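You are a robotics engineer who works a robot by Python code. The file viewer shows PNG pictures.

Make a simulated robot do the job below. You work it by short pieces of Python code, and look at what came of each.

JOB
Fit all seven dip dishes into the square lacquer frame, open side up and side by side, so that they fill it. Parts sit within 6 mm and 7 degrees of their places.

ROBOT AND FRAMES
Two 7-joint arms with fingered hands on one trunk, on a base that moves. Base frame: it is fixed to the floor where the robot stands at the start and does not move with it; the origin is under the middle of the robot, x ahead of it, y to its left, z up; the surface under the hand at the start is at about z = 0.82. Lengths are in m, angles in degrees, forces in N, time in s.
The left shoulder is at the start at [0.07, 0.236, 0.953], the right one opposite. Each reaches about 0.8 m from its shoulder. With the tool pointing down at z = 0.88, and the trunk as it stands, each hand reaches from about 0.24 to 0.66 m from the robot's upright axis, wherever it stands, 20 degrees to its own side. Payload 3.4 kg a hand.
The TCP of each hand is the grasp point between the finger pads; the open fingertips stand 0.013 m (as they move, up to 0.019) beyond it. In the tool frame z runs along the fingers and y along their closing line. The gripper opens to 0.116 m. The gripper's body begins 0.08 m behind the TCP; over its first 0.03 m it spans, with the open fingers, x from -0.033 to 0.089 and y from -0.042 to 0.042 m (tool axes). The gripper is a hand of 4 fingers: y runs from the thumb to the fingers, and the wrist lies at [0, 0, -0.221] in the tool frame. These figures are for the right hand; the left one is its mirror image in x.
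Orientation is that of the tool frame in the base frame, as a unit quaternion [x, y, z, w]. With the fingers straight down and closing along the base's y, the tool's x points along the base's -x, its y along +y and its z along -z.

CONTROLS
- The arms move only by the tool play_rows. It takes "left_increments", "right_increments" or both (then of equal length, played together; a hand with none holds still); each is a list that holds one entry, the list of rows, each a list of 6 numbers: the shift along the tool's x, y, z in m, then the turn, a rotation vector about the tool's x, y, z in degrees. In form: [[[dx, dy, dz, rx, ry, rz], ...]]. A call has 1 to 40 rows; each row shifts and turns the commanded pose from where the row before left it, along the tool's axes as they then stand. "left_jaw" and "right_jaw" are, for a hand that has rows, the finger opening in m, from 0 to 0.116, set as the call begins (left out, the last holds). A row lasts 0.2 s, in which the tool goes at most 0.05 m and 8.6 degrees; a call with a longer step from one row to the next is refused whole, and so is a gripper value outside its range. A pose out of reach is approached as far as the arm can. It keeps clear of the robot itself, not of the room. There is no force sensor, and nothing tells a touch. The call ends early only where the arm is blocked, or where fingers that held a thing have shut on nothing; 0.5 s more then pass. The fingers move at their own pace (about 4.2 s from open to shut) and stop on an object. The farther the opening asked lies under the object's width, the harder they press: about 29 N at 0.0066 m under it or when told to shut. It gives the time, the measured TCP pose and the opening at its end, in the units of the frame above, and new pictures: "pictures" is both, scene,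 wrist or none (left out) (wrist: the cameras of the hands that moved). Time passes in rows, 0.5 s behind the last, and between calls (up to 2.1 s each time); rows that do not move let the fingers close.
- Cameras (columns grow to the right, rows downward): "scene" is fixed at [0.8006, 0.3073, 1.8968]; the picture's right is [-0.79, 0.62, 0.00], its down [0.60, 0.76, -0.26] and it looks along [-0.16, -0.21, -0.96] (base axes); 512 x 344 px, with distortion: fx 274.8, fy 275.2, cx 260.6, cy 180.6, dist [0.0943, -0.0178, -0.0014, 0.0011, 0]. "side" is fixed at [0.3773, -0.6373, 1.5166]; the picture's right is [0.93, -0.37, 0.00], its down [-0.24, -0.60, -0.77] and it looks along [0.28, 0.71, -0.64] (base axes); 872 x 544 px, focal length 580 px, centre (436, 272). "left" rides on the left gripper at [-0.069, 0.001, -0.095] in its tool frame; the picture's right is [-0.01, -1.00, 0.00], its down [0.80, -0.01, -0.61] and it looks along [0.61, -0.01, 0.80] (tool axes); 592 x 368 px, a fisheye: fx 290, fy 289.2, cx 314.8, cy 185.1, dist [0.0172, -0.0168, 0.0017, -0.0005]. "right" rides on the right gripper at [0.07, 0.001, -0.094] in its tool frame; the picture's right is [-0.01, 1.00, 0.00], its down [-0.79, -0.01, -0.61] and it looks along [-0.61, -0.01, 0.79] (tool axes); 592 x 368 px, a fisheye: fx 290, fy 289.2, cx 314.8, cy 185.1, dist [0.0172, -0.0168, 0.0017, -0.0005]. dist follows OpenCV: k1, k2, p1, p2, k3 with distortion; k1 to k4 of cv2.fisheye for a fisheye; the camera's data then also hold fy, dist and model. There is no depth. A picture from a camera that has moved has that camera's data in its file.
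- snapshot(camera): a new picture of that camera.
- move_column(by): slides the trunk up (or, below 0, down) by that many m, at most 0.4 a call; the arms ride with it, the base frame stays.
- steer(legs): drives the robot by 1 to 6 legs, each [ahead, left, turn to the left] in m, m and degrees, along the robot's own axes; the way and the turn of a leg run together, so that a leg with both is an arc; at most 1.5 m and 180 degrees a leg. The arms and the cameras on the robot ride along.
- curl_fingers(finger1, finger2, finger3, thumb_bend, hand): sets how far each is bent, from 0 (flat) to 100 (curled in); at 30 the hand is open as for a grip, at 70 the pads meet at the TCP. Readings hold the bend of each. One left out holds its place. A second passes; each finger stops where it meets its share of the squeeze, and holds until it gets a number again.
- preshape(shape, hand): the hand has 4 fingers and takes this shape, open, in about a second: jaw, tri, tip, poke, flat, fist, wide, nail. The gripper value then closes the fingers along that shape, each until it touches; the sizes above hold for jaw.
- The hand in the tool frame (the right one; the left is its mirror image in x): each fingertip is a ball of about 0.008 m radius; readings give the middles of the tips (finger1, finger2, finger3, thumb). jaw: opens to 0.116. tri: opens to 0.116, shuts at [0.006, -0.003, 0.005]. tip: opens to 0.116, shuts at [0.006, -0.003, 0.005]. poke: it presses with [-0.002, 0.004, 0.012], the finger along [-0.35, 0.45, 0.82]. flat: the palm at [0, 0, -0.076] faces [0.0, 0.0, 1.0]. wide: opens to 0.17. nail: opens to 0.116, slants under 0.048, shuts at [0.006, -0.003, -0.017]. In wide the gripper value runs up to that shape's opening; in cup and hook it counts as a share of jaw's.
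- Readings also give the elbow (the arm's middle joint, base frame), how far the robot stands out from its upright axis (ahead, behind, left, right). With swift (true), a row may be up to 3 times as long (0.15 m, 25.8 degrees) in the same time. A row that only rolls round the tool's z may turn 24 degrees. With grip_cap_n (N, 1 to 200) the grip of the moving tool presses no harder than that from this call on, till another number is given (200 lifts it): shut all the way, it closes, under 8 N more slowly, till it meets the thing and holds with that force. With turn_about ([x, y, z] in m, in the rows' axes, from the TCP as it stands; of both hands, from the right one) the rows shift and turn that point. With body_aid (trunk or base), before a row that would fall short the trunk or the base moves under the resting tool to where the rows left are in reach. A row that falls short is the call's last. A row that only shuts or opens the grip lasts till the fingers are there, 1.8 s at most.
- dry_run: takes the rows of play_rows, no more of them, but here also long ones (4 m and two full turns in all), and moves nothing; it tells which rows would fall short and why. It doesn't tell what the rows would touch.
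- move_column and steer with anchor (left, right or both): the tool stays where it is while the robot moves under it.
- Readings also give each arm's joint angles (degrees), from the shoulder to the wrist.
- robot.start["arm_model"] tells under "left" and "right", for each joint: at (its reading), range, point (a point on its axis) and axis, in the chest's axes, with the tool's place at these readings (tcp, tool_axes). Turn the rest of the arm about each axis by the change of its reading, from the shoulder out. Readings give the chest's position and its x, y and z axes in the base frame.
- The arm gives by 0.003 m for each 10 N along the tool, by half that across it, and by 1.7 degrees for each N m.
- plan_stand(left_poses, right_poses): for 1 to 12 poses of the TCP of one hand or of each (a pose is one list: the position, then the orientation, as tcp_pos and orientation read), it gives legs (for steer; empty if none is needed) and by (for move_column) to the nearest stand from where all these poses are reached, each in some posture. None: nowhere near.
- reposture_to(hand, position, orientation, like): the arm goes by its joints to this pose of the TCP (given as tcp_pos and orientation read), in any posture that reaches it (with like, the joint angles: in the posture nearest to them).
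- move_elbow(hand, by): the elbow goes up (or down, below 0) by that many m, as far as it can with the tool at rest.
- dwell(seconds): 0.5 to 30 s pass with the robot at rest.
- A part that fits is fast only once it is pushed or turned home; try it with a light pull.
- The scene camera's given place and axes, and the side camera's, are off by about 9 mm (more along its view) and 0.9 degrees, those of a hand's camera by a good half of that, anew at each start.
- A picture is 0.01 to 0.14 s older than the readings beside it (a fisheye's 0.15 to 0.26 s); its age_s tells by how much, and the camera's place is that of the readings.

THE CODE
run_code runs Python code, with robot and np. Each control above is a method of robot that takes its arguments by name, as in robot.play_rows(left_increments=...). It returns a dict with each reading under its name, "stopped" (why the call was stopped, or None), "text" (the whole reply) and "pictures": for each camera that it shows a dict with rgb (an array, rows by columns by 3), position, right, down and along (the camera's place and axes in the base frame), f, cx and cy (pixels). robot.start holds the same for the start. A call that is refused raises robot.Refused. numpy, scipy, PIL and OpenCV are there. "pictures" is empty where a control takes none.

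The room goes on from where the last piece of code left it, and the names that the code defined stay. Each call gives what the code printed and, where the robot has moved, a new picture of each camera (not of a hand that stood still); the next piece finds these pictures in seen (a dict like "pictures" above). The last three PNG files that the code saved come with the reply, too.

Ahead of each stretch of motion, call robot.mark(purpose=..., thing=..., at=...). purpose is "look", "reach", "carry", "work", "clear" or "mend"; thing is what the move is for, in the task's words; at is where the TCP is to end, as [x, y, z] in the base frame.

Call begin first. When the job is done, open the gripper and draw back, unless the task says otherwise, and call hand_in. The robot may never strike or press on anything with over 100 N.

Request:
begin()

```text
The code runs in /workdir/runs/start0.
clock: 0.0
left_tcp_pos: [0.3654, 0.1883, 1.0998]
left_orientation: [0.0, 1.0, 0.0, -0.001]
left_width: 0.1158
left_shape: jaw
left_bend: [30.0, 30.0, 30.0, 30.0]
left_fingertips: [[-0.019, 0.066, 0.0046], [0.0192, 0.066, 0.005], [0.0186, -0.0663, 0.0048], [-0.0188, -0.0656, 0.0043]]
left_joint angles: [158.5, 34.5, -115.0, 82.0, -37.9, 115.2, -43.1]
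left_elbow: [0.1689, 0.3705, 1.1699]
right_tcp_pos: [0.4117, -0.169, 1.0682]
right_orientation: [0.0, 1.0, 0.001, 0.0]
right_width: 0.1159
right_shape: jaw
right_bend: [30.0, 30.0, 30.0, 30.0]
right_fingertips: [[0.0188, 0.0662, 0.0051], [-0.0199, 0.066, 0.0053], [-0.0189, -0.0655, 0.0047], [0.0193, -0.0656, 0.005]]
right_joint angles: [142.8, 32.8, -101.9, 78.4, -48.8, 115.2, 140.4]
right_elbow: [0.2221, -0.3612, 1.1429]
trunk travel left (down, up): [-0.459, 0.481]
robot x, y, heading: [0.0003, 0.0014, 0.1]
stands out: [0.462, 0.263, 0.446, 0.432]
chest position: [0.0008, 0.0004, 0.9531]
chest axes: [[1.0, 0.0, -0.0022], [0.0, 1.0, -0.0001], [0.0022, 0.0001, 1.0]]
at 0 s; pictures: scene, right, left, side
```

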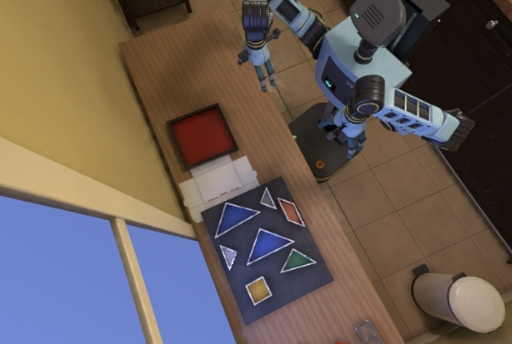

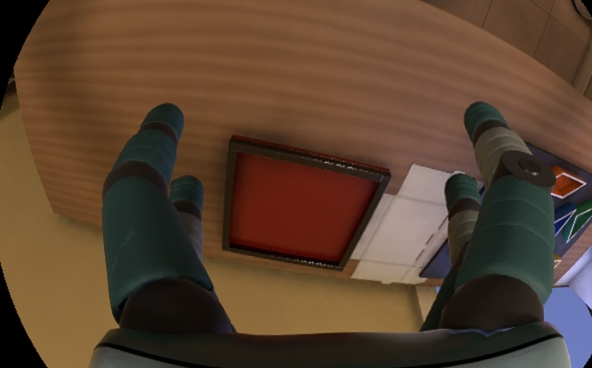

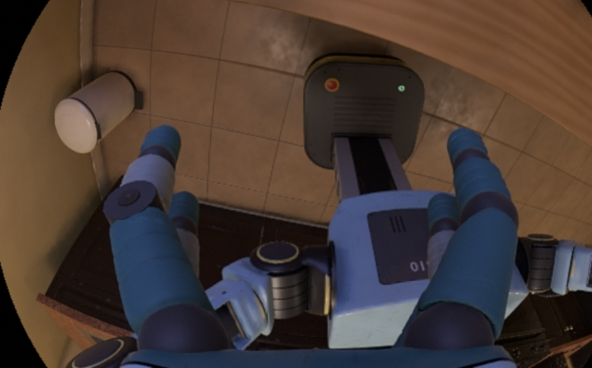

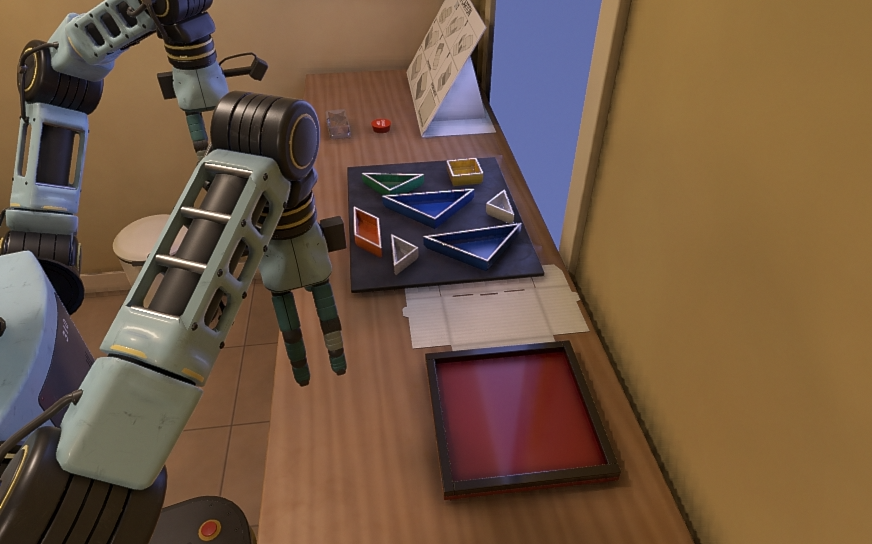

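```python
from PIL import Image
import cv2, json
s=robot.start
print(s.keys())
for k,v in s['pictures'].items():
    print(k,{a:(b if a!='rgb' else b.shape) for a,b in v.items()})
    Image.fromarray(v['rgb']).save(f'/workdir/runs/start0/s_{k}.png')
print(s['arm_model'])
P0=s['pictures']
def crop(img,box,sc,name):
    im=Image.fromarray(img).crop(box); im=im.resize((int(im.width*sc),int(im.height*sc)),Image.BICUBIC); im.save(name)
crop(P0['side']['rgb'],(335,140,565,310),6,'a.png')
crop(P0['scene']['rgb'],(150,90,350,335),5,'b.png')
crop(P0['side']['rgb'],(400,320,640,520),5,'c.png')
```

```text
dict_keys(['stopped', 'text', 'clock', 'left_tcp_pos', 'left_orientation', 'left_width', 'left_shape', 'left_bend', 'left_fingertips', 'left_joint angles', 'left_elbow', 'right_tcp_pos', 'right_orientation', 'right_width', 'right_shape', 'right_bend', 'right_fingertips', 'right_joint angles', 'right_elbow', 'trunk travel left (down, up)', 'robot x, y, heading', 'stands out', 'chest position', 'chest axes', 'pictures', 'arm_model'])
scene {'position': array([0.8006, 0.3073, 1.8968]), 'right': array([-0.7859,  0.6184,  0.    ]), 'down': array([ 0.5967,  0.7582, -0.2629]), 'along': array([-0.1626, -0.2066, -0.9648]), 'f': 274.8, 'cx': 260.6, 'cy': 180.6, 'fy': 275.2, 'dist': array([ 0.0943, -0.0178, -0.0014,  0.0011,  0.    ]), 'model': 'radial', 'age_s': 0.117, 'rgb': (344, 512, 3)}
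right {'position': array([ 0.3425, -0.1683,  1.1611]), 'right': array([9.e-03, 1.e+00, 5.e-04]), 'down': array([ 0.7959, -0.0075,  0.6054]), 'along': array([ 0.6054, -0.005 , -0.7959]), 'f': 290.0, 'cx': 314.8, 'cy': 185.1, 'fy': 289.2, 'dist': array([ 0.0172, -0.0168,  0.0017, -0.0005]), 'model': 'fisheye', 'age_s': 0.218, 'rgb': (368, 592, 3)}
left {'position': array([0.435 , 0.1893, 1.1944]), 'right': array([ 9.9e-03, -1.0e+00,  4.0e-04]), 'down': array([-0.7946, -0.0076,  0.6071]), 'along': array([-0.607 , -0.0063, -0.7947]), 'f': 290.0, 'cx': 314.8, 'cy': 185.1, 'fy': 289.2, 'dist': array([ 0.0172, -0.0168,  0.0017, -0.0005]), 'model': 'fisheye', 'age_s': 0.228, 'rgb': (368, 592, 3)}
side {'position': array([ 0.3773, -0.6373,  1.5166]), 'right': array([ 0.9285, -0.3713,  0.    ]), 'down': array([-0.2384, -0.5961, -0.7668]), 'along': array([ 0.2847,  0.7119, -0.6419]), 'f': 580.5, 'cx': 436.0, 'cy': 272.0, 'age_s': 0.136, 'rgb': (544, 872, 3)}
{'left': {'at': [158.48, 34.55, -114.98, 82.03, -37.92, 115.19, -43.06], 'range': [[-66.0, 170.0], [-23.0, 147.0], [-147.0, 147.0], [2.0, 144.0], [-164.0, 164.0], [-115.0, 115.0], [-172.0, 172.0]], 'point': [[0.0679, 0.1691, 0.0002], [0.0679, 0.236, 0.0003], [0.0926, 0.2826, 0.0632], [0.1667, 0.3697, 0.2193], [0.2329, 0.3246, 0.2813], [0.3602, 0.1882, 0.3696], [0.3603, 0.1882, 0.3146]], 'axis': [[0.0, -1.0, -0.0001], [-0.9311, 0.0, 0.3648], [-0.3005, -0.567, -0.7669], [0.7566, 0.3478, -0.5536], [-0.6168, 0.6608, -0.4277], [0.7303, 0.6832, 0.0024], [-0.0034, 0.0001, 1.0]], 'slides': [False, False, False, False, False, False, False], 'tcp': [0.3609, 0.1882, 0.1482], 'tool_axes': [[-1.0, -0.0005, -0.0034], [-0.0005, 1.0, -0.0001], [0.0034, -0.0001, -1.0]]}, 'right': {'at': [142.8, 32.84, -101.88, 78.45, -48.85, 115.18, 140.38], 'range':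 [[-66.0, 170.0], [-23.0, 147.0], [-147.0, 147.0], [2.0, 144.0], [-164.0, 164.0], [-115.0, 115.0], [-172.0, 172.0]], 'point': [[0.0679, -0.1692, 0.0002], [0.0679, -0.2361, 0.0002], [0.1095, -0.2806, 0.0552], [0.2203, -0.3609, 0.1922], [0.2877, -0.3131, 0.2508], [0.4065, -0.1693, 0.339], [0.4067, -0.1693, 0.284]], 'axis': [[0.0, -1.0, -0.0001], [0.7979, 0.0, -0.6028], [0.5065, -0.5423, 0.6704], [-0.7135, 0.173, 0.679], [0.5757, 0.697, 0.4275], [-0.7702, 0.6378, -0.0027], [0.0035, 0.0, -1.0]], 'slides': [False, False, False, False, False, False, False], 'tcp': [0.4073, -0.1693, 0.1176], 'tool_axes': [[-1.0, 0.0001, -0.0035], [0.0001, 1.0, 0.0], [0.0035, 0.0, -1.0]]}}
at 0 s; pictures: a.png, b.png, c.png
```

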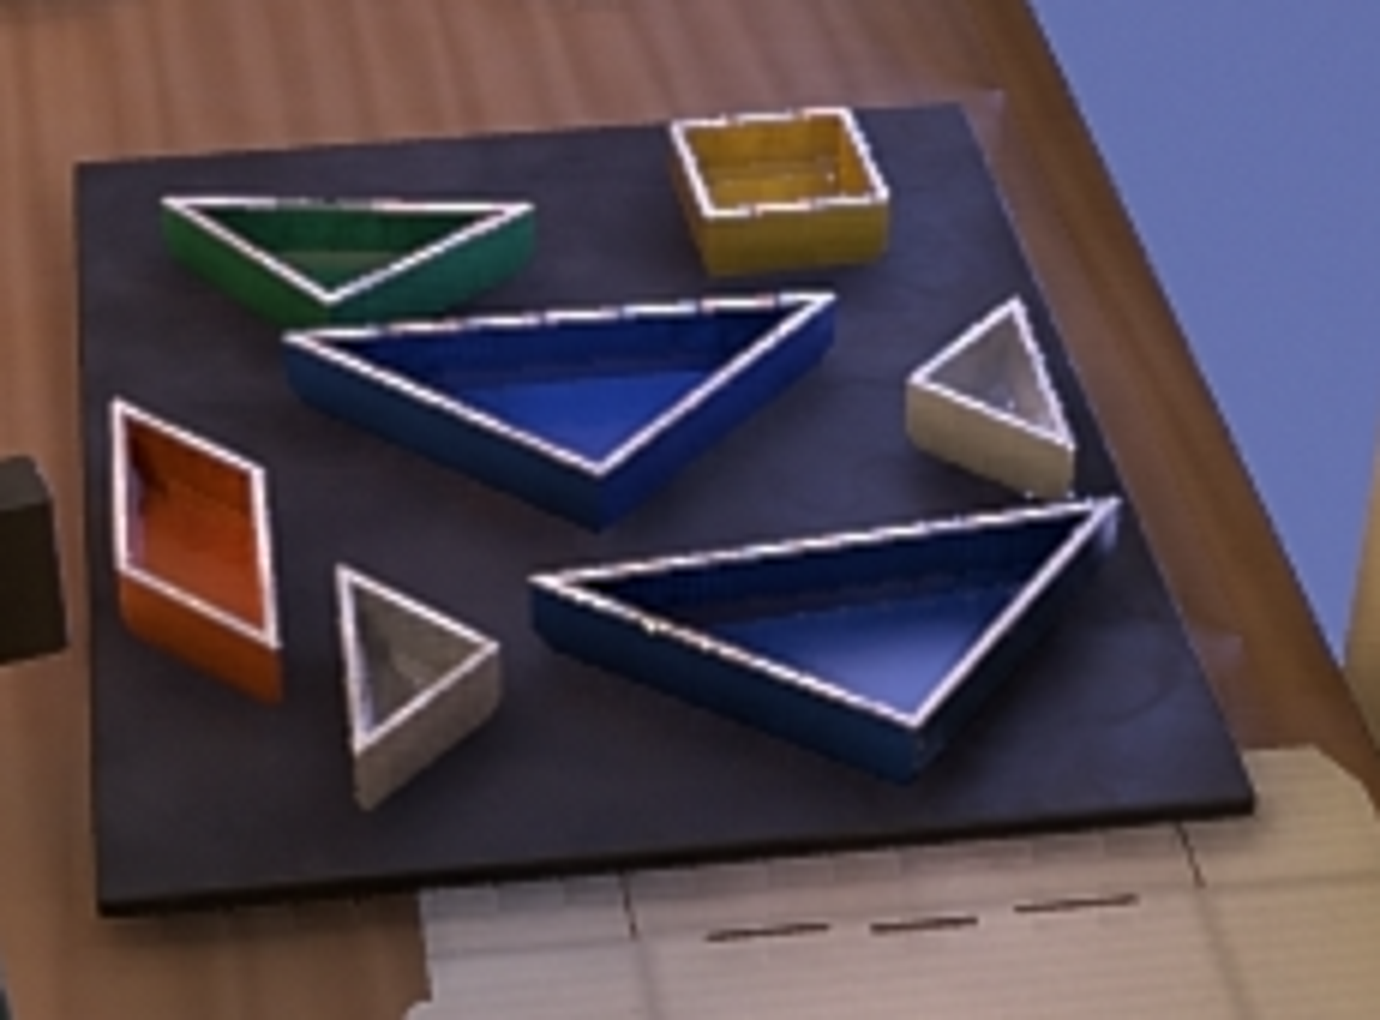

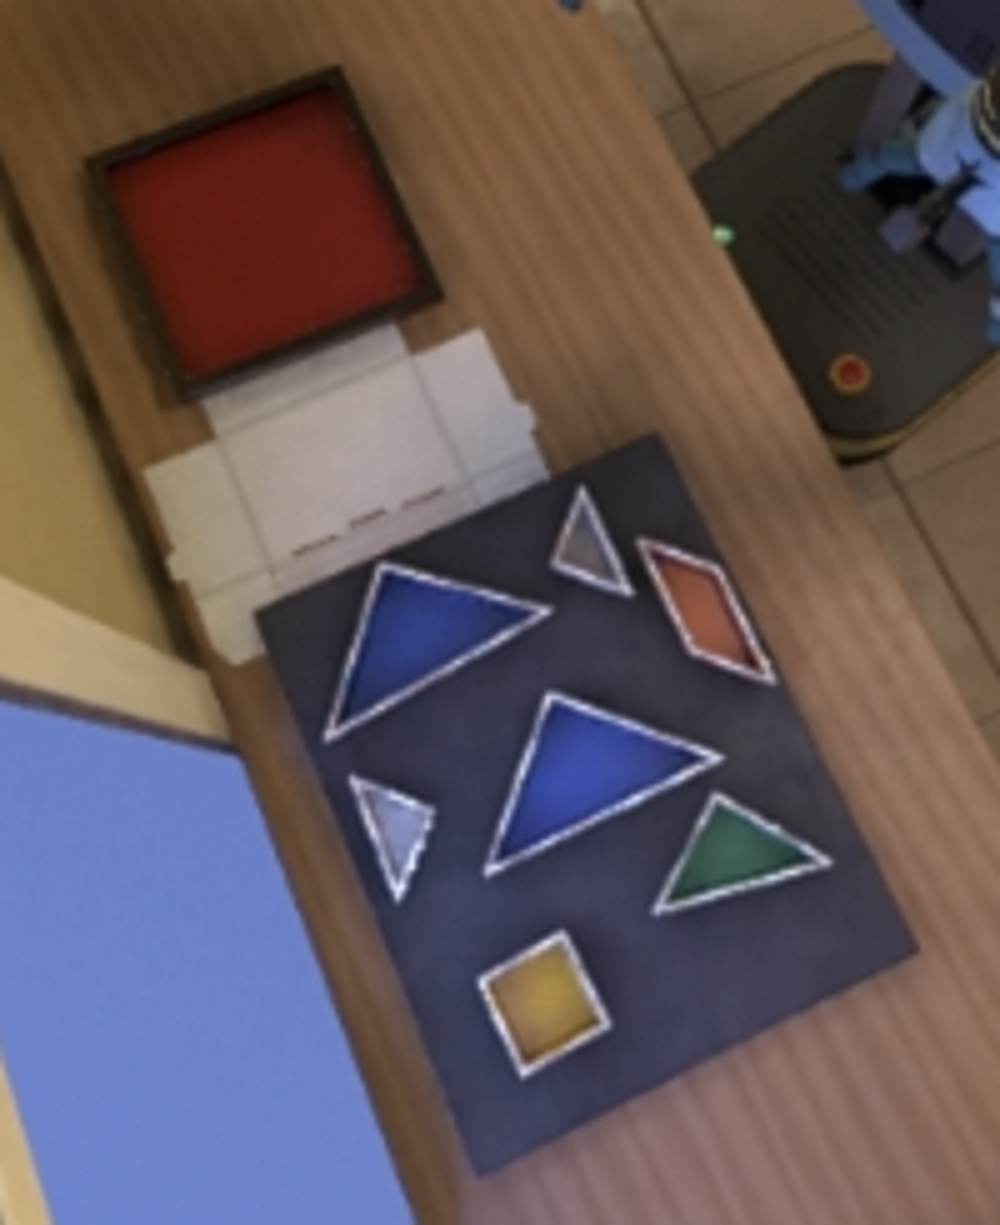

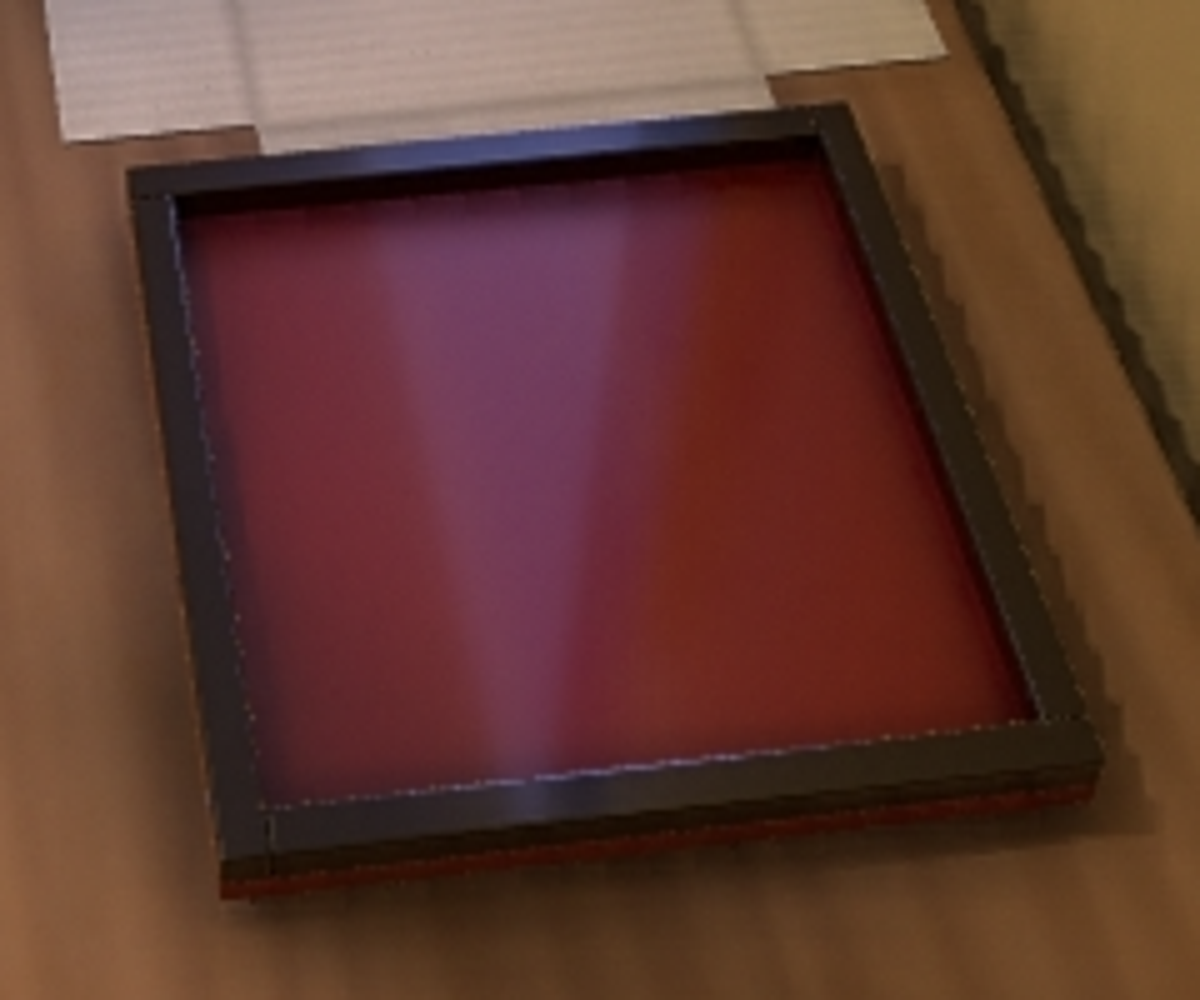

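```python
def cam_R(c): return np.array([c['right'],c['down'],c['along']],float)
def orth(R):
    u,_,vt=np.linalg.svd(R); return u@vt
def KK(c): return np.array([[c['f'],0,c['cx']],[0,c.get('fy',c['f']),c['cy']],[0,0,1.]])
def project(c,X):
    X=np.atleast_2d(np.array(X,float)); Xc=(X-c['position'])@orth(cam_R(c)).T
    m=c.get('model')
    x=Xc[:,0]/Xc[:,2]; y=Xc[:,1]/Xc[:,2]
    if m=='fisheye':
        r=np.hypot(Xc[:,0],Xc[:,1]); th=np.arctan2(r,Xc[:,2]); k=c['dist']
        td=th*(1+k[0]*th**2+k[1]*th**4+k[2]*th**6+k[3]*th**8)
        x=td*Xc[:,0]/np.maximum(r,1e-12); y=td*Xc[:,1]/np.maximum(r,1e-12)
    elif m=='radial':
        k1,k2,p1,p2,k3=c['dist']; r2=x*x+y*y; g=1+k1*r2+k2*r2*r2+k3*r2**3
        x,y=x*g+2*p1*x*y+p2*(r2+2*x*x), y*g+p1*(r2+2*y*y)+2*p2*x*y
    return np.c_[c['f']*x+c['cx'],c.get('fy',c['f'])*y+c['cy']]
def rays(c,uv):
    uv=np.atleast_2d(np.array(uv,float)); m=c.get('model')
    x=(uv[:,0]-c['cx'])/c['f']; y=(uv[:,1]-c['cy'])/c.get('fy',c['f'])
    if m=='fisheye':
        td=np.hypot(x,y); th=td.copy(); k=c['dist']
        for _ in range(20):
            f=th*(1+k[0]*th**2+k[1]*th**4+k[2]*th**6+k[3]*th**8)-td
            th-=f/(1+3*k[0]*th**2+5*k[1]*th**4+7*k[2]*th**6+9*k[3]*th**8)
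        d=np.c_[np.sin(th)*x/np.maximum(td,1e-12),np.sin(th)*y/np.maximum(td,1e-12),np.cos(th)]
    else:
        if m=='radial':
            p=cv2.undistortPoints(uv.reshape(-1,1,2),KK(c),np.array(c['dist'])).reshape(-1,2); x,y=p[:,0],p[:,1]
        d=np.c_[x,y,np.ones(len(x))]; d/=np.linalg.norm(d,axis=1)[:,None]
    return d@orth(cam_R(c))
def onz(c,uv,z):
    d=rays(c,uv); t=(z-c['position'][2])/d[:,2]; return c['position']+d*t[:,None]
def tri(cs,uvs):
    A=np.zeros((3,3));b=np.zeros(3)
    for c,uv in zip(cs,uvs):
        d=rays(c,uv)[0]; M=np.eye(3)-np.outer(d,d); A+=M; b+=M@c['position']
    X=np.linalg.solve(A,b)
    return X,[np.round(project(c,X)[0]-uv,1) for c,uv in zip(cs,uvs)]
A=lambda p:(np.array(p)+.5)/6-.5+[335,140]
B=lambda p:(np.array(p)+.5)/5-.5+[150,90]
C=lambda p:(np.array(p)+.5)/5-.5+[400,320]
obs={
'B1':([(915,727),(1122,498),(528,580)],[(381,562),(326,743),(555,609)]),
'B2':([(600,476),(838,295),(283,338)],[(551,690),(485,877),(726,758)]),
'G':([(331,305),(537,205),(160,200)],[(717,793),(654,914),(834,862)]),
'Y':([(707,216),(889,198),(846,108),(670,121)],[(565,930),(478,981),(524,1079),(611,1025)]),
'S1':([(500,646),(338,565),(357,755)],[(552,566),(634,599),(583,484)]),
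'S2':([(908,379),(1076,449),(1018,296)],[(435,811),(350,774),(398,904)]),
'O':([(280,650),(265,468),(113,398),(120,568)],[(638,538),(693,653),(775,685),(720,568)]),
'mat':([(100,903),(1253,795),(960,102),(76,165)],[(657,433),(254,612),(480,1176),(919,948)]),
}
np.set_printoptions(precision=4,suppress=True,linewidth=150)
for k,(a,b) in obs.items():
    Xs=[]
    for p,q in zip(a,b):
        X,r=tri([P0['side'],P0['scene']],[A(p),B(q)]); print(k,X,r); Xs.append(X)
    Xs=np.array(Xs); print('  len',np.linalg.norm(Xs-np.roll(Xs,-1,0),axis=1))
fr=([(127,170),(848,102),(1105,757),(220,862)],[(444,296),(188,399),(83,161),(339,64)])
Xs=[]
for p,q in zip(*fr):
    X,r=tri([P0['side'],P0['scene']],[C(p),B(q)]); print('frame',X,r); Xs.append(X)
Xs=np.array(Xs); print('  len',np.linalg.norm(Xs-np.roll(Xs,-1,0),axis=1))
crop(P0['side']['rgb'],(390,0,510,145),7,'a.png')
crop(P0['right']['rgb'],(200,110,420,290),6,'b.png')
```

```text
B1 [0.7729 0.0758 0.866 ] [array([ 6.3, -0.2]), array([ 2.9, -0.6])]
B1 [0.8851 0.1587 0.8662] [array([ 4.9, -0.4]), array([ 2.6, -0.5])]
B1 [0.691  0.1852 0.8669] [array([5.9, 0.2]), array([ 2.8, -0.8])]
  len [0.1395 0.1959 0.1367]
B2 [0.7318 0.2303 0.8671] [array([5. , 0.1]), array([ 2.5, -0.7])]
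B2 [0.8503 0.304  0.8666] [array([ 4.3, -0.1]), array([ 2.5, -0.7])]
B2 [0.6611 0.347  0.8668] [array([4.9, 0.5]), array([ 2.6, -0.9])]
  len [0.1396 0.194  0.1365]
G [0.6827 0.3617 0.8668] [array([4.5, 0.4]), array([ 2.5, -0.8])]
G [0.7719 0.3966 0.8688] [array([3.9, 0.2]), array([ 2.3, -0.7])]
G [0.6471 0.4484 0.8687] [array([4.7, 0.6]), array([ 2.8, -0.9])]
  len [0.0958 0.1352 0.0938]
Y [0.8271 0.3666 0.8689] [array([4.3, 0. ]), array([ 2.5, -0.7])]
Y [0.8948 0.3553 0.8683] [array([ 4.4, -0.2]), array([ 2.7, -0.7])]
Y [0.9079 0.423  0.8677] [array([ 3.9, -0.1]), array([ 2.5, -0.7])]
Y [0.84   0.4333 0.8704] [array([4. , 0.1]), array([ 2.5, -0.7])]
  len [0.0686 0.069  0.0687 0.068 ]
S1 [0.6719 0.158  0.8656] [array([6.3, 0.3]), array([ 2.9, -0.9])]
S1 [0.6388 0.2158 0.8656] [array([6. , 0.4]), array([ 2.9, -0.9])]
S1 [0.6136 0.1222 0.8669] [array([6.5, 0.4]), array([ 2.8, -0.9])]
  len [0.0666 0.0969 0.0684]
S2 [0.8507 0.2463 0.8667] [array([ 4.9, -0.2]), array([ 2.7, -0.7])]
S2 [0.8837 0.1876 0.8673] [array([ 5. , -0.3]), array([ 2.7, -0.6])]
S2 [0.9092 0.2804 0.8667] [array([ 4.5, -0.3]), array([ 2.6, -0.6])]
  len [0.0674 0.0963 0.0677]
O [0.6076 0.1808 0.8656] [array([5.7, 0.5]), array([ 2.6, -0.9])]
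O [0.6314 0.2738 0.8672] [array([5. , 0.5]), array([ 2.5, -0.8])]
O [0.5974 0.3294 0.8681] [array([5.7, 0.7]), array([ 2.9, -1.1])]
O [0.5732 0.2372 0.8671] [array([5.7, 0.6]), array([ 2.7, -1. ])]
  len [0.096  0.0652 0.0953 0.066 ]
mat [0.5337 0.1202 0.8361] [array([7.4, 0.7]), array([ 3. , -1.1])]
mat [0.8721 0.0408 0.8367] [array([ 6.3, -0.5]), array([ 3. , -0.5])]
mat [0.9717 0.4535 0.842 ] [array([ 3.2, -0.2]), array([ 2.2, -0.6])]
mat [0.6349 0.532  0.8413] [array([4.2, 0.6]), array([ 2.6, -0.9])]
  len [0.3476 0.4246 0.3458 0.424 ]
frame [ 0.5989 -0.0745  0.8458] [array([8.9, 0.2]), array([ 3.2, -0.9])]
frame [ 0.8169 -0.1297  0.8461] [array([ 5.9, -0.4]), array([ 2.4, -0.2])]
frame [ 0.7632 -0.3516  0.8416] [array([11.5, -0.5]), array([ 3.7, -0. ])]
frame [ 0.5406 -0.2964  0.8444] [array([12.5,  0.1]), array([ 3.6, -0.9])]
  len [0.2249 0.2283 0.2294 0.2294]
at 0 s; pictures: a.png, b.png
```

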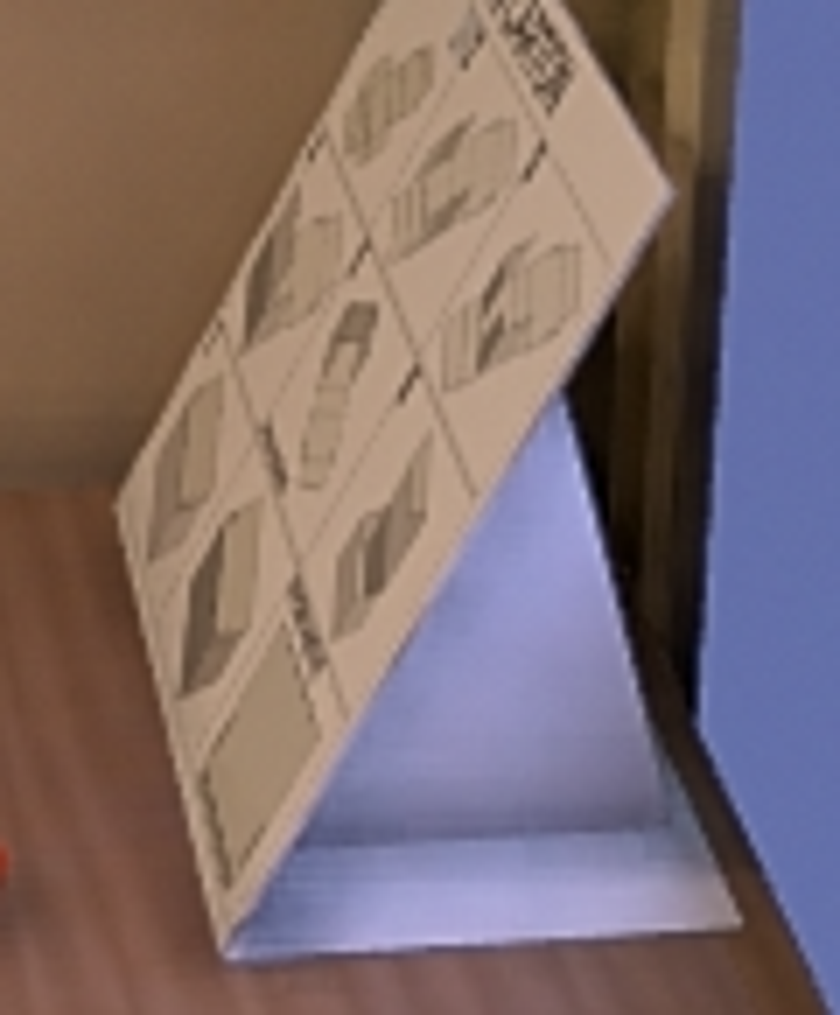

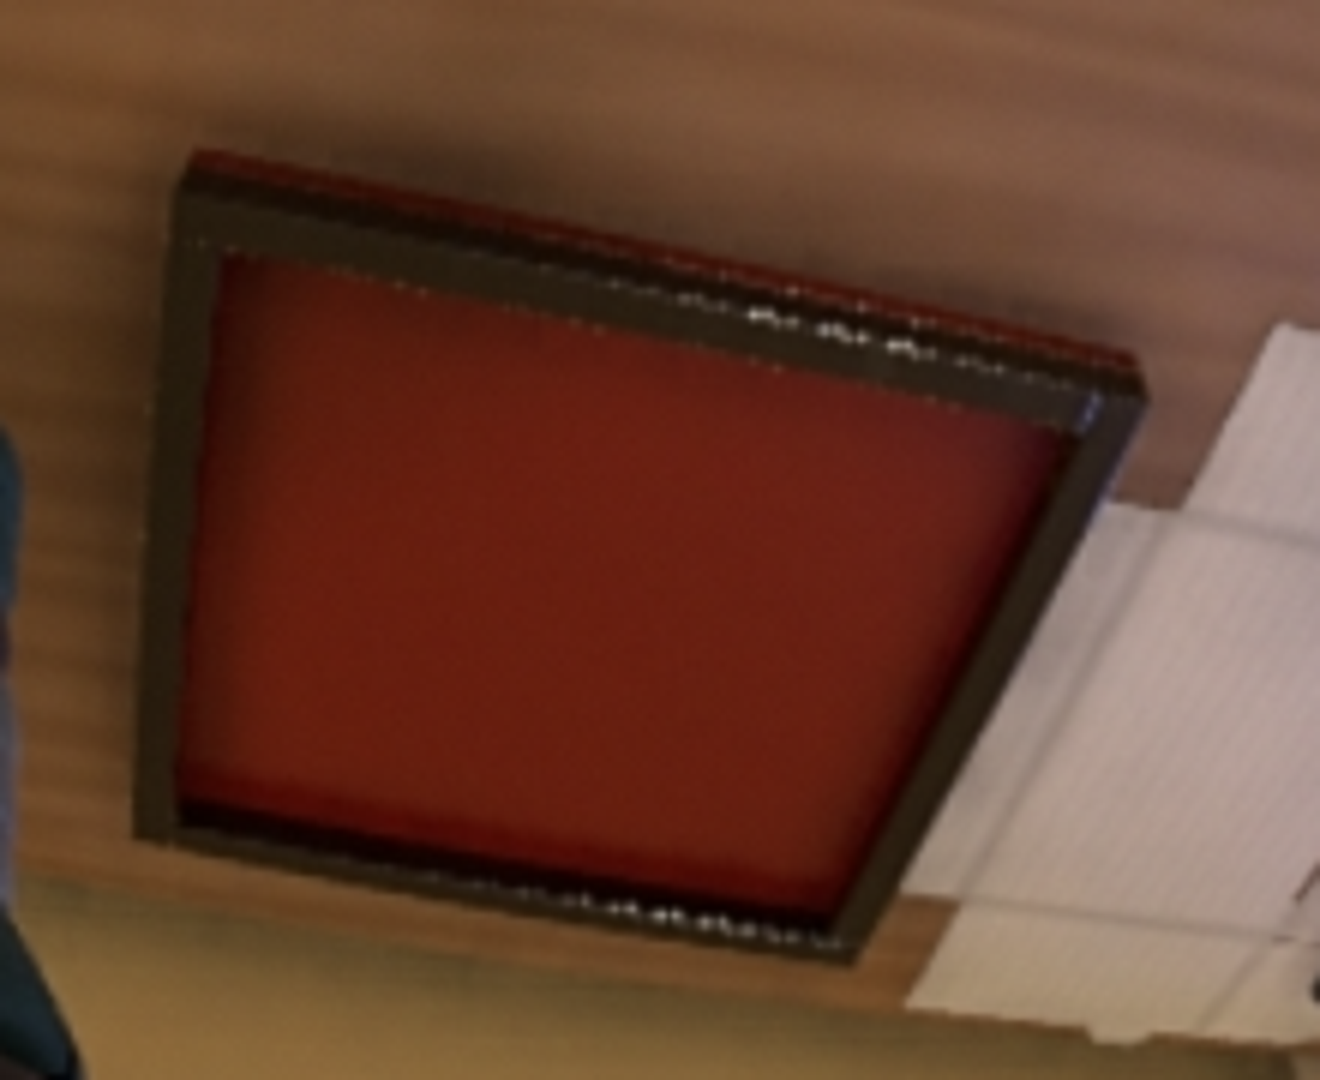

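```python
def gam(img,g=0.6): return (255*(img/255.)**g).astype(np.uint8)
crop(gam(P0['left']['rgb']),(0,0,592,368),2.5,'a.png')
crop(gam(P0['scene']['rgb']),(0,0,512,344),3,'b.png')
crop(gam(P0['right']['rgb']),(0,0,592,368),2.5,'c.png')
```

```text
at 0 s; pictures: a.png, b.png, c.png
```

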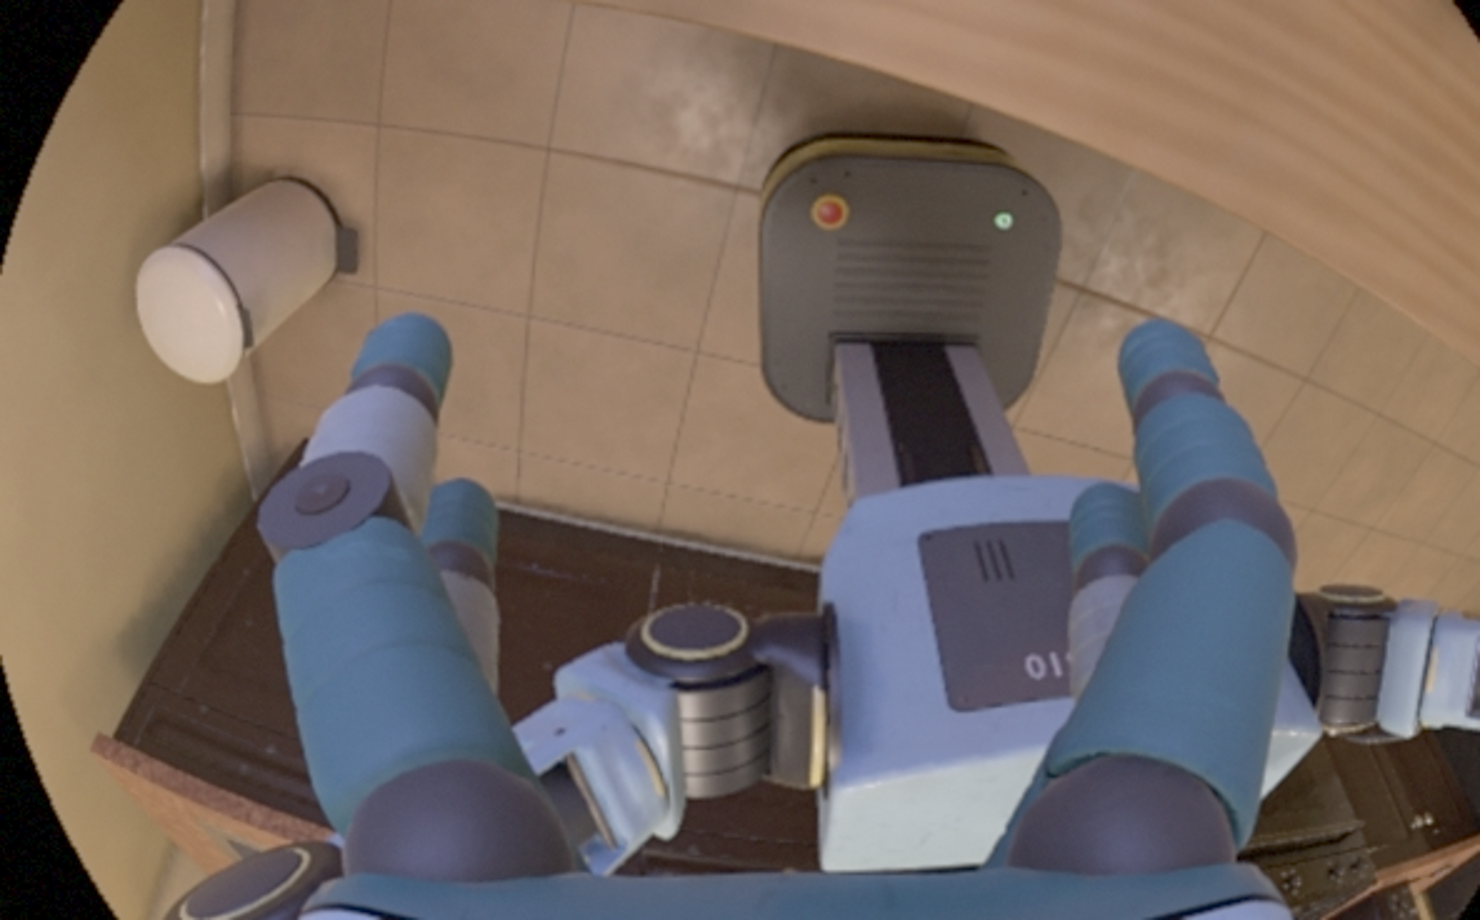

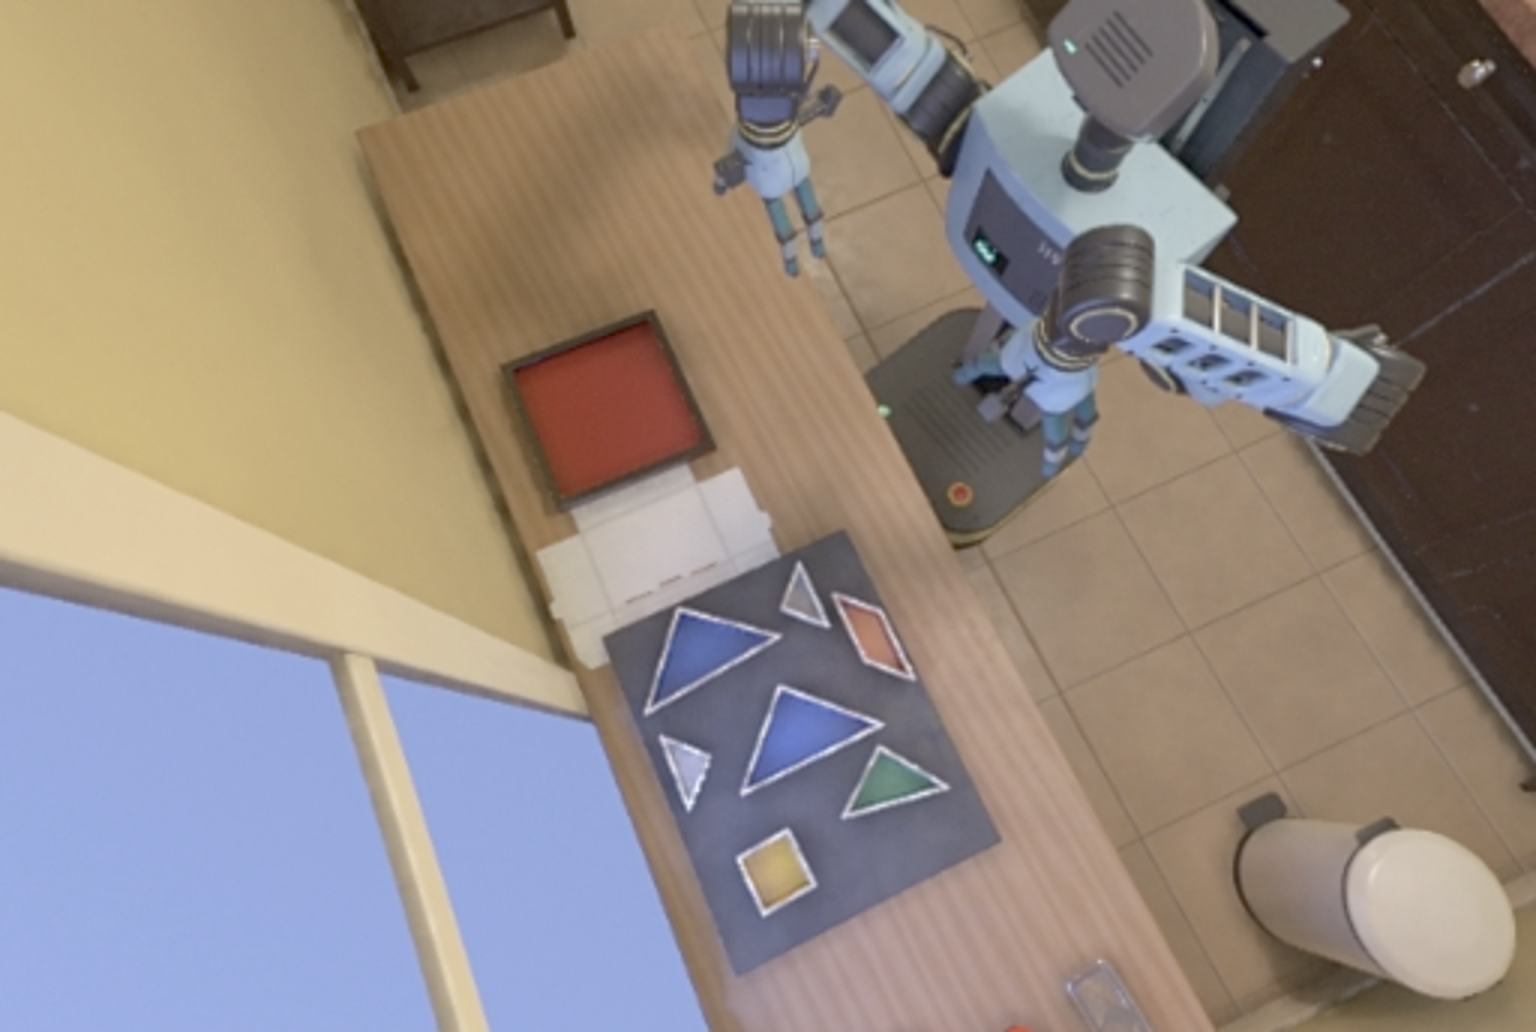

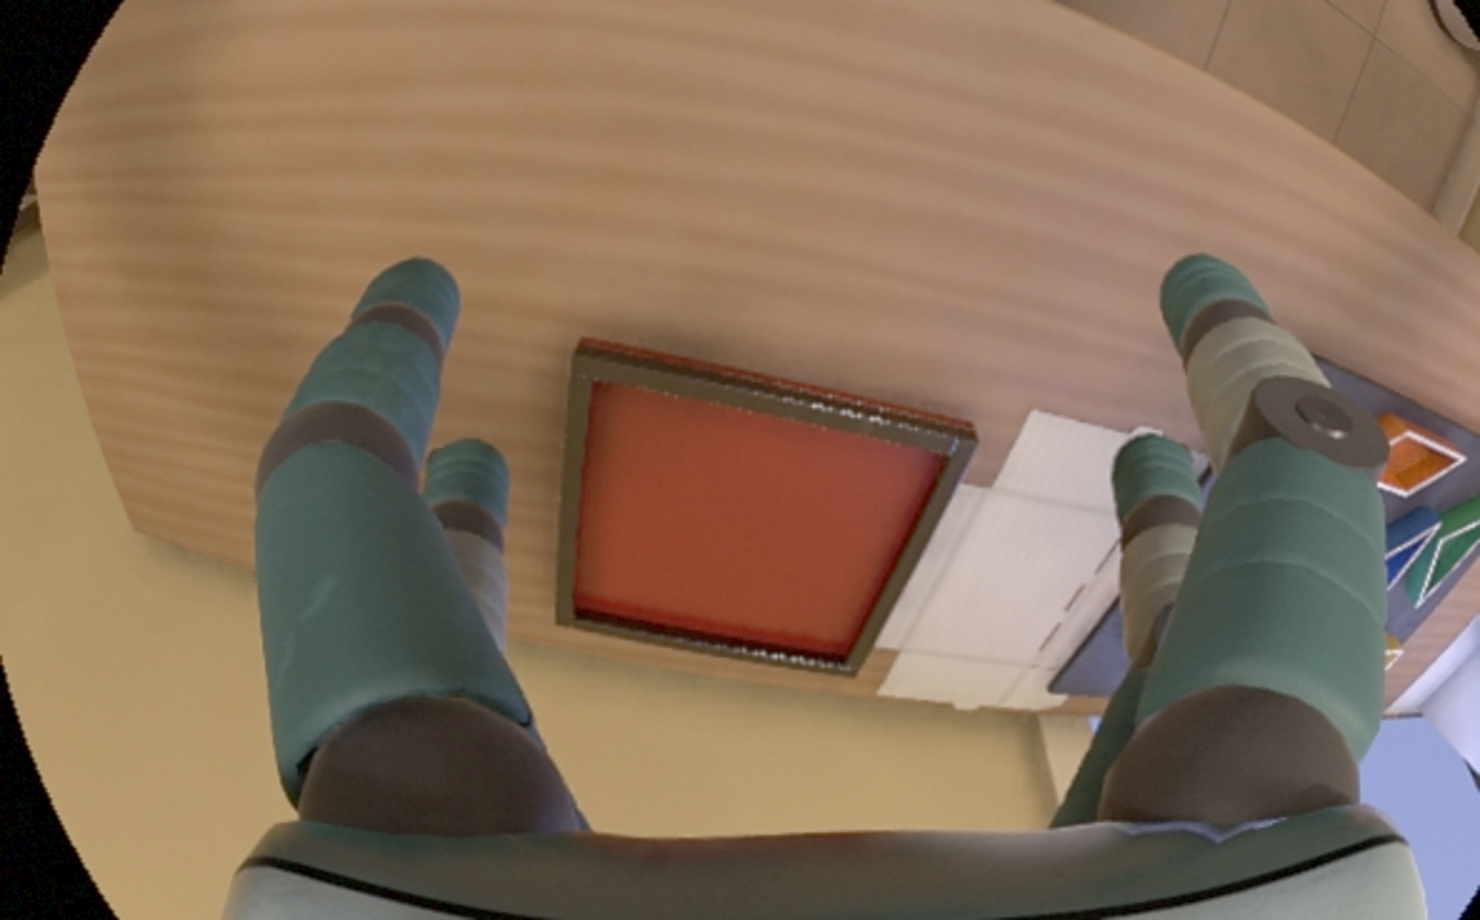

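```python
S=lambda p,s:(np.array(p,float)+.5)/s-.5
th0=np.radians(-13.5); U=np.array([np.cos(th0),np.sin(th0)]); V=np.array([-np.sin(th0),np.cos(th0)])
uv=lambda X:np.c_[np.atleast_2d(X)[:,:2]@U,np.atleast_2d(X)[:,:2]@V]
print('edge L',uv(onz(P0['left'],S([(590,2),(780,43),(970,103),(1265,232),(1478,372)],2.5),.82)))
print('edge R',uv(onz(P0['right'],S([(1060,2),(1205,72),(1335,147),(1478,255)],2.5),.82)))
print('edge scene',uv(onz(P0['scene'],S([(685,27),(862,372),(955,548),(1040,708),(1215,1030)],3),.82)))
print('edge side',uv(onz(P0['side'],[(259,540),(275,350),(306,75)],.82)))
print('far scene',uv(onz(P0['scene'],S([(357,132),(590,718),(710,1030)],3),.82)))
print('far side',uv(onz(P0['side'],[(690,540),(560,265),(490,110)],.82)))
print('far R',uv(onz(P0['right'],S([(135,530),(560,652),(1040,713)],2.5),.82)))
print('estop',tri([P0['left'],P0['scene'],P0['side']],[S((830,212),2.5),S((959,494),3),np.array([210,531])]))
for z in (0.1,0.2):
    print(z,onz(P0['left'],S([(830,138),(980,143),(775,170),(760,230),(760,350),(1060,230),(1035,180)],2.5),z))
print(onz(P0['left'],S([(835,342),(975,345)],2.5),.2))
print('chest',[tri([P0['left'],P0['scene']],[S(a,2.5),S(b,3)]) for a,b in [((1058,665),(1048,245))]])
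print(robot.plan_stand(left_poses=[[0.89,0.235,0.86,0,1,0,0],[0.87,0.395,0.86,0,1,0,0],[0.70,-0.32,0.85,0,1,0,0],[0.78,-0.24,0.85,0,1,0,0],[0.59,0.28,0.86,0,1,0,0]]))
print(robot.plan_stand(right_poses=[[0.89,0.235,0.86,0,1,0,0],[0.87,0.395,0.86,0,1,0,0],[0.70,-0.32,0.85,0,1,0,0],[0.78,-0.24,0.85,0,1,0,0],[0.59,0.28,0.86,0,1,0,0]]))
```

```text
edge L [[ 0.3545  0.3792]
 [ 0.3513  0.2825]
 [ 0.3481  0.1823]
 [ 0.3451 -0.0233]
 [ 0.3369 -0.3244]]
edge R [[0.3399 0.036 ]
 [0.3422 0.1205]
 [0.3426 0.2199]
 [0.3451 0.393 ]]
edge scene [[ 0.3747 -0.604 ]
 [ 0.3763  0.0373]
 [ 0.3767  0.3226]
 [ 0.3785  0.5527]
 [ 0.3811  0.9351]]
edge side [[ 0.3521 -0.1753]
 [ 0.3508  0.1355]
 [ 0.3705  1.3053]]
far scene [[ 0.8978 -0.6238]
 [ 0.903   0.3261]
 [ 0.8999  0.7064]]
far side [[ 0.866  -0.2502]
 [ 0.8714  0.2782]
 [ 0.8876  0.9701]]
far R [[ 0.8337 -0.5899]
 [ 0.8483 -0.1584]
 [ 0.849   0.2585]]
estop (array([0.1509, 0.1159, 0.256 ]), [array([ 4.3, -2.9]), array([4., 0.]), array([4., 0.])])
0.1 [[ 0.2104  0.1238  0.1   ]
 [ 0.2156 -0.1051  0.1   ]
 [ 0.1585  0.2054  0.1   ]
 [ 0.06    0.2286  0.1   ]
 [-0.1567  0.2304  0.1   ]
 [ 0.0829 -0.2578  0.1   ]
 [ 0.1636 -0.2015  0.1   ]]
0.2 [[ 0.231   0.1298  0.2   ]
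 [ 0.2356 -0.0782  0.2   ]
 [ 0.1838  0.2039  0.2   ]
 [ 0.0943  0.225   0.2   ]
 [-0.1027  0.2267  0.2   ]
 [ 0.1151 -0.217   0.2   ]
 [ 0.1884 -0.1658  0.2   ]]
[[-0.0872  0.1108  0.2   ]
 [-0.0861 -0.1114  0.2   ]]
chest [(array([0.1312, 0.0234, 0.9669]), [array([10.9, -4.4]), array([4.2, 1.3])])]
{'stopped': None, 'text': 'legs: None\nby: None', 'legs': None, 'by': None, 'pictures': {}}
{'stopped': None, 'text': 'legs: None\nby: None', 'legs': None, 'by': None, 'pictures': {}}
at 0 s; pictures: scene, side
```

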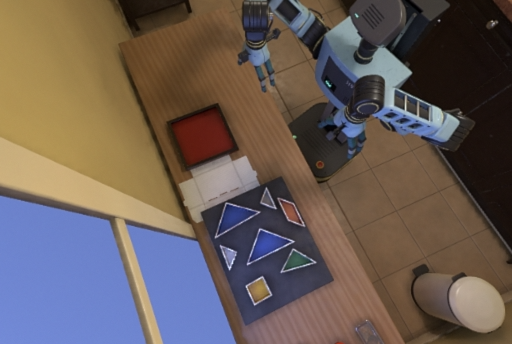

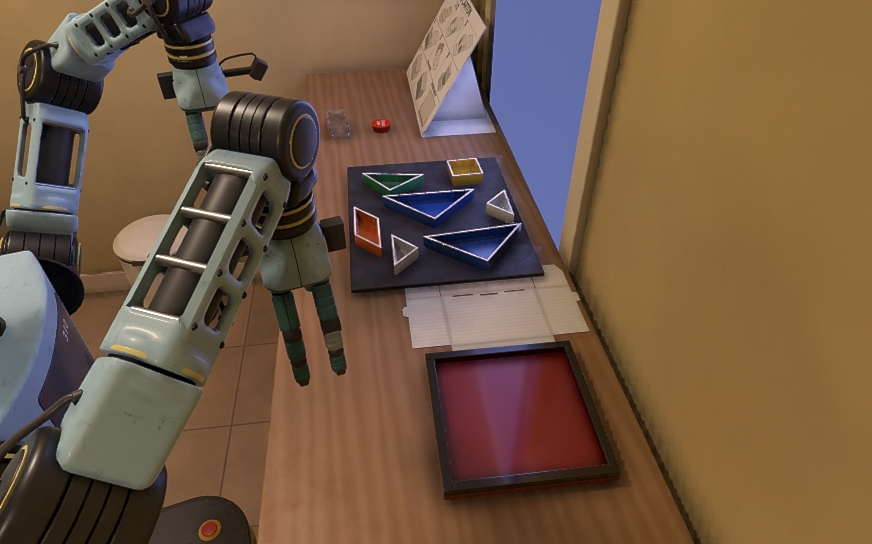

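```python
from scipy.spatial.transform import Rotation as Rot
from scipy.optimize import least_squares
def Rdown(yaw): return Rot.from_euler('z',yaw,degrees=True).as_matrix()@np.diag([-1.,1,-1])
def W(u,v,z): return np.r_[u*U+v*V,z]
def pose(u,v,z,yaw): return list(map(float,np.r_[W(u,v,z),Rot.from_matrix(Rdown(yaw-13.5)).as_quat()]))
for nm,ps in dict(S2=[(0.783,0.437)],Y=[(0.733,0.586)],T=[(0.79,-0.05)],S2T=[(0.783,0.437),(0.79,-0.05)],YR=[(0.733,0.586),(0.742,-0.13)],YT=[(0.733,0.586),(0.79,-0.05)],B=[(0.71,0.35),(0.69,0.05)]).items():
    for h in ('left','right'):
        r=robot.plan_stand(**{h+'_poses':[pose(u,v,0.85,0) for u,v in ps]}); print(nm,h,r['legs'],r['by'])
AM=robot.start['arm_model']
def fk(h,q,full=False):
    m=AM[h]; R=np.eye(3); t=np.zeros(3); pts=[]
    for i in range(7):
        p=np.array(m['point'][i]); a=np.array(m['axis'][i]); a=a/np.linalg.norm(a)
        pts.append(R@p+t)
        Ri=Rot.from_rotvec(a*np.radians(q[i]-m['at'][i])).as_matrix()
        t=R@(p-Ri@p)+t; R=R@Ri
    out=(R@np.array(m['tcp'])+t, R@np.array(m['tool_axes']).T)
    return out+(np.array(pts),) if full else out
p=np.array(AM['left']['point']); print(np.linalg.norm(p[3]-p[1]),np.linalg.norm(p[5]-p[3]))
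for e in (2,10,20,30,40,50,60,80):
    q=list(AM['left']['at']); q[3]=e; pts=fk('left',q,True)[2]; print(e,np.linalg.norm(pts[5]-pts[1]))
```

```text
S2 left [[0.15, 0.225, 0.0], [0.0, 0.0, -60.0]] 0.1
S2 right [[0.15, 0.225, 0.0], [0.0, 0.0, 60.0]] 0.1
Y left [[0.15, 0.3, 0.0], [0.0, 0.0, -60.0]] 0.1
Y right [[0.225, 0.525, 0.0], [0.0, 0.0, 30.0]] 0.0
T left [[0.075, 0.0, 0.0], [0.0, 0.0, -90.0]] 0.1
T right [[0.075, 0.0, 0.0], [0.0, 0.0, 60.0]] 0.1
S2T left [[0.15, 0.225, 0.0], [0.0, 0.0, -90.0]] 0.1
S2T right [[0.15, 0.225, 0.0], [0.0, 0.0, 60.0]] 0.1
YR left [[0.15, 0.225, 0.0], [0.0, 0.0, -90.0]] 0.1
YR right None None
YT left [[0.15, 0.225, 0.0], [0.0, 0.0, -90.0]] 0.1
YT right [[0.15, 0.225, 0.0], [0.0, 0.0, 60.0]] 0.1
B left [[0.075, 0.075, 0.0], [0.0, 0.0, -60.0]] 0.1
B right [[0.15, 0.225, 0.0], [0.0, 0.0, 30.0]] 0.1
0.27495114111419866 0.30491734945719307
2 0.5779355427407341
10 0.5798270592382614
20 0.578229850293416
30 0.5722438724108375
40 0.5619150621361452
50 0.5473227219243252
60 0.528578980821834
80 0.47924529154031376
at 0 s; pictures: scene, side
```

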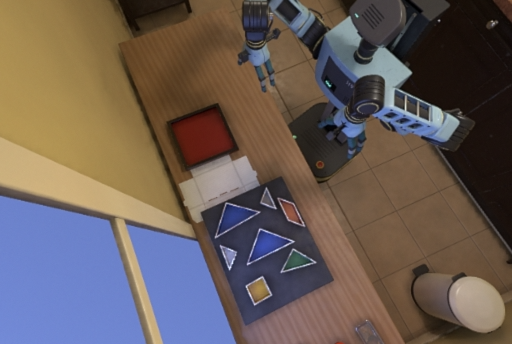

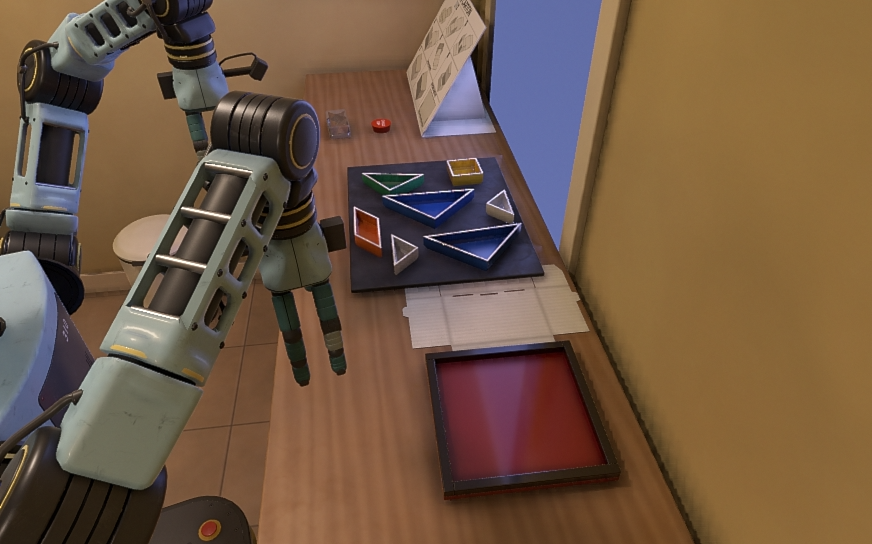

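```python
def TR(r,h): return np.array(r[h+'_tcp_pos']),Rot.from_quat(r[h+'_orientation']).as_matrix()
def tipsW(r,h):
    t,R=TR(r,h); return t+np.array(r[h+'_fingertips'])@R.T
def show(c,box,sc,name,pts=None,polys=None,g=0.7,px=None):
    im=np.array(Image.fromarray(gam(c['rgb'],g)).crop(box).resize((int((box[2]-box[0])*sc),int((box[3]-box[1])*sc)),Image.BICUBIC))
    T=lambda p:((p-np.array(box[:2])+.5)*sc-.5)
    if pts is not None:
        for i,p in enumerate(T(project(c,pts))):
            cv2.drawMarker(im,tuple(int(round(a)) for a in p),(255,255,0),cv2.MARKER_CROSS,12,1)
    if px is not None:
        for p in T(np.array(px)): cv2.circle(im,tuple(int(round(a)) for a in p),1,(255,0,0),-1)
    for P in polys or []:
        P=np.array(P); Q=np.concatenate([np.linspace(P[i],P[(i+1)%len(P)],20) for i in range(len(P))])
        cv2.polylines(im,[np.round(T(project(c,Q))*16).astype(np.int32)],True,(0,255,0),1,cv2.LINE_AA,4)
    Image.fromarray(im).save(name)
tp=np.r_[tipsW(s,'right'),tipsW(s,'left')]
print(project(P0['side'],tp),project(P0['scene'],tp))
show(P0['side'],(170,100,370,400),4,'a.png',tp)
show(P0['scene'],(230,40,390,180),8,'b.png',tp)
show(P0['left'],(100,100,540,280),3.5,'c.png',tp[4:])
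```

```text
[[278.0093 293.7313]
 [310.9645 285.819 ]
 [338.0139 364.7352]
 [300.8718 375.8168]
 [228.3982 137.649 ]
 [202.9649 142.1064]
 [211.5649 183.6964]
 [239.1641 177.9838]] [[280.0987  82.7829]
 [271.2441  89.0797]
 [247.9693  62.2223]
 [256.5762  56.3238]
 [356.7659 155.1138]
 [366.0564 147.8373]
 [336.7019 117.4559]
 [327.9315 124.3385]]
at 0 s; pictures: a.png, b.png, c.png
```

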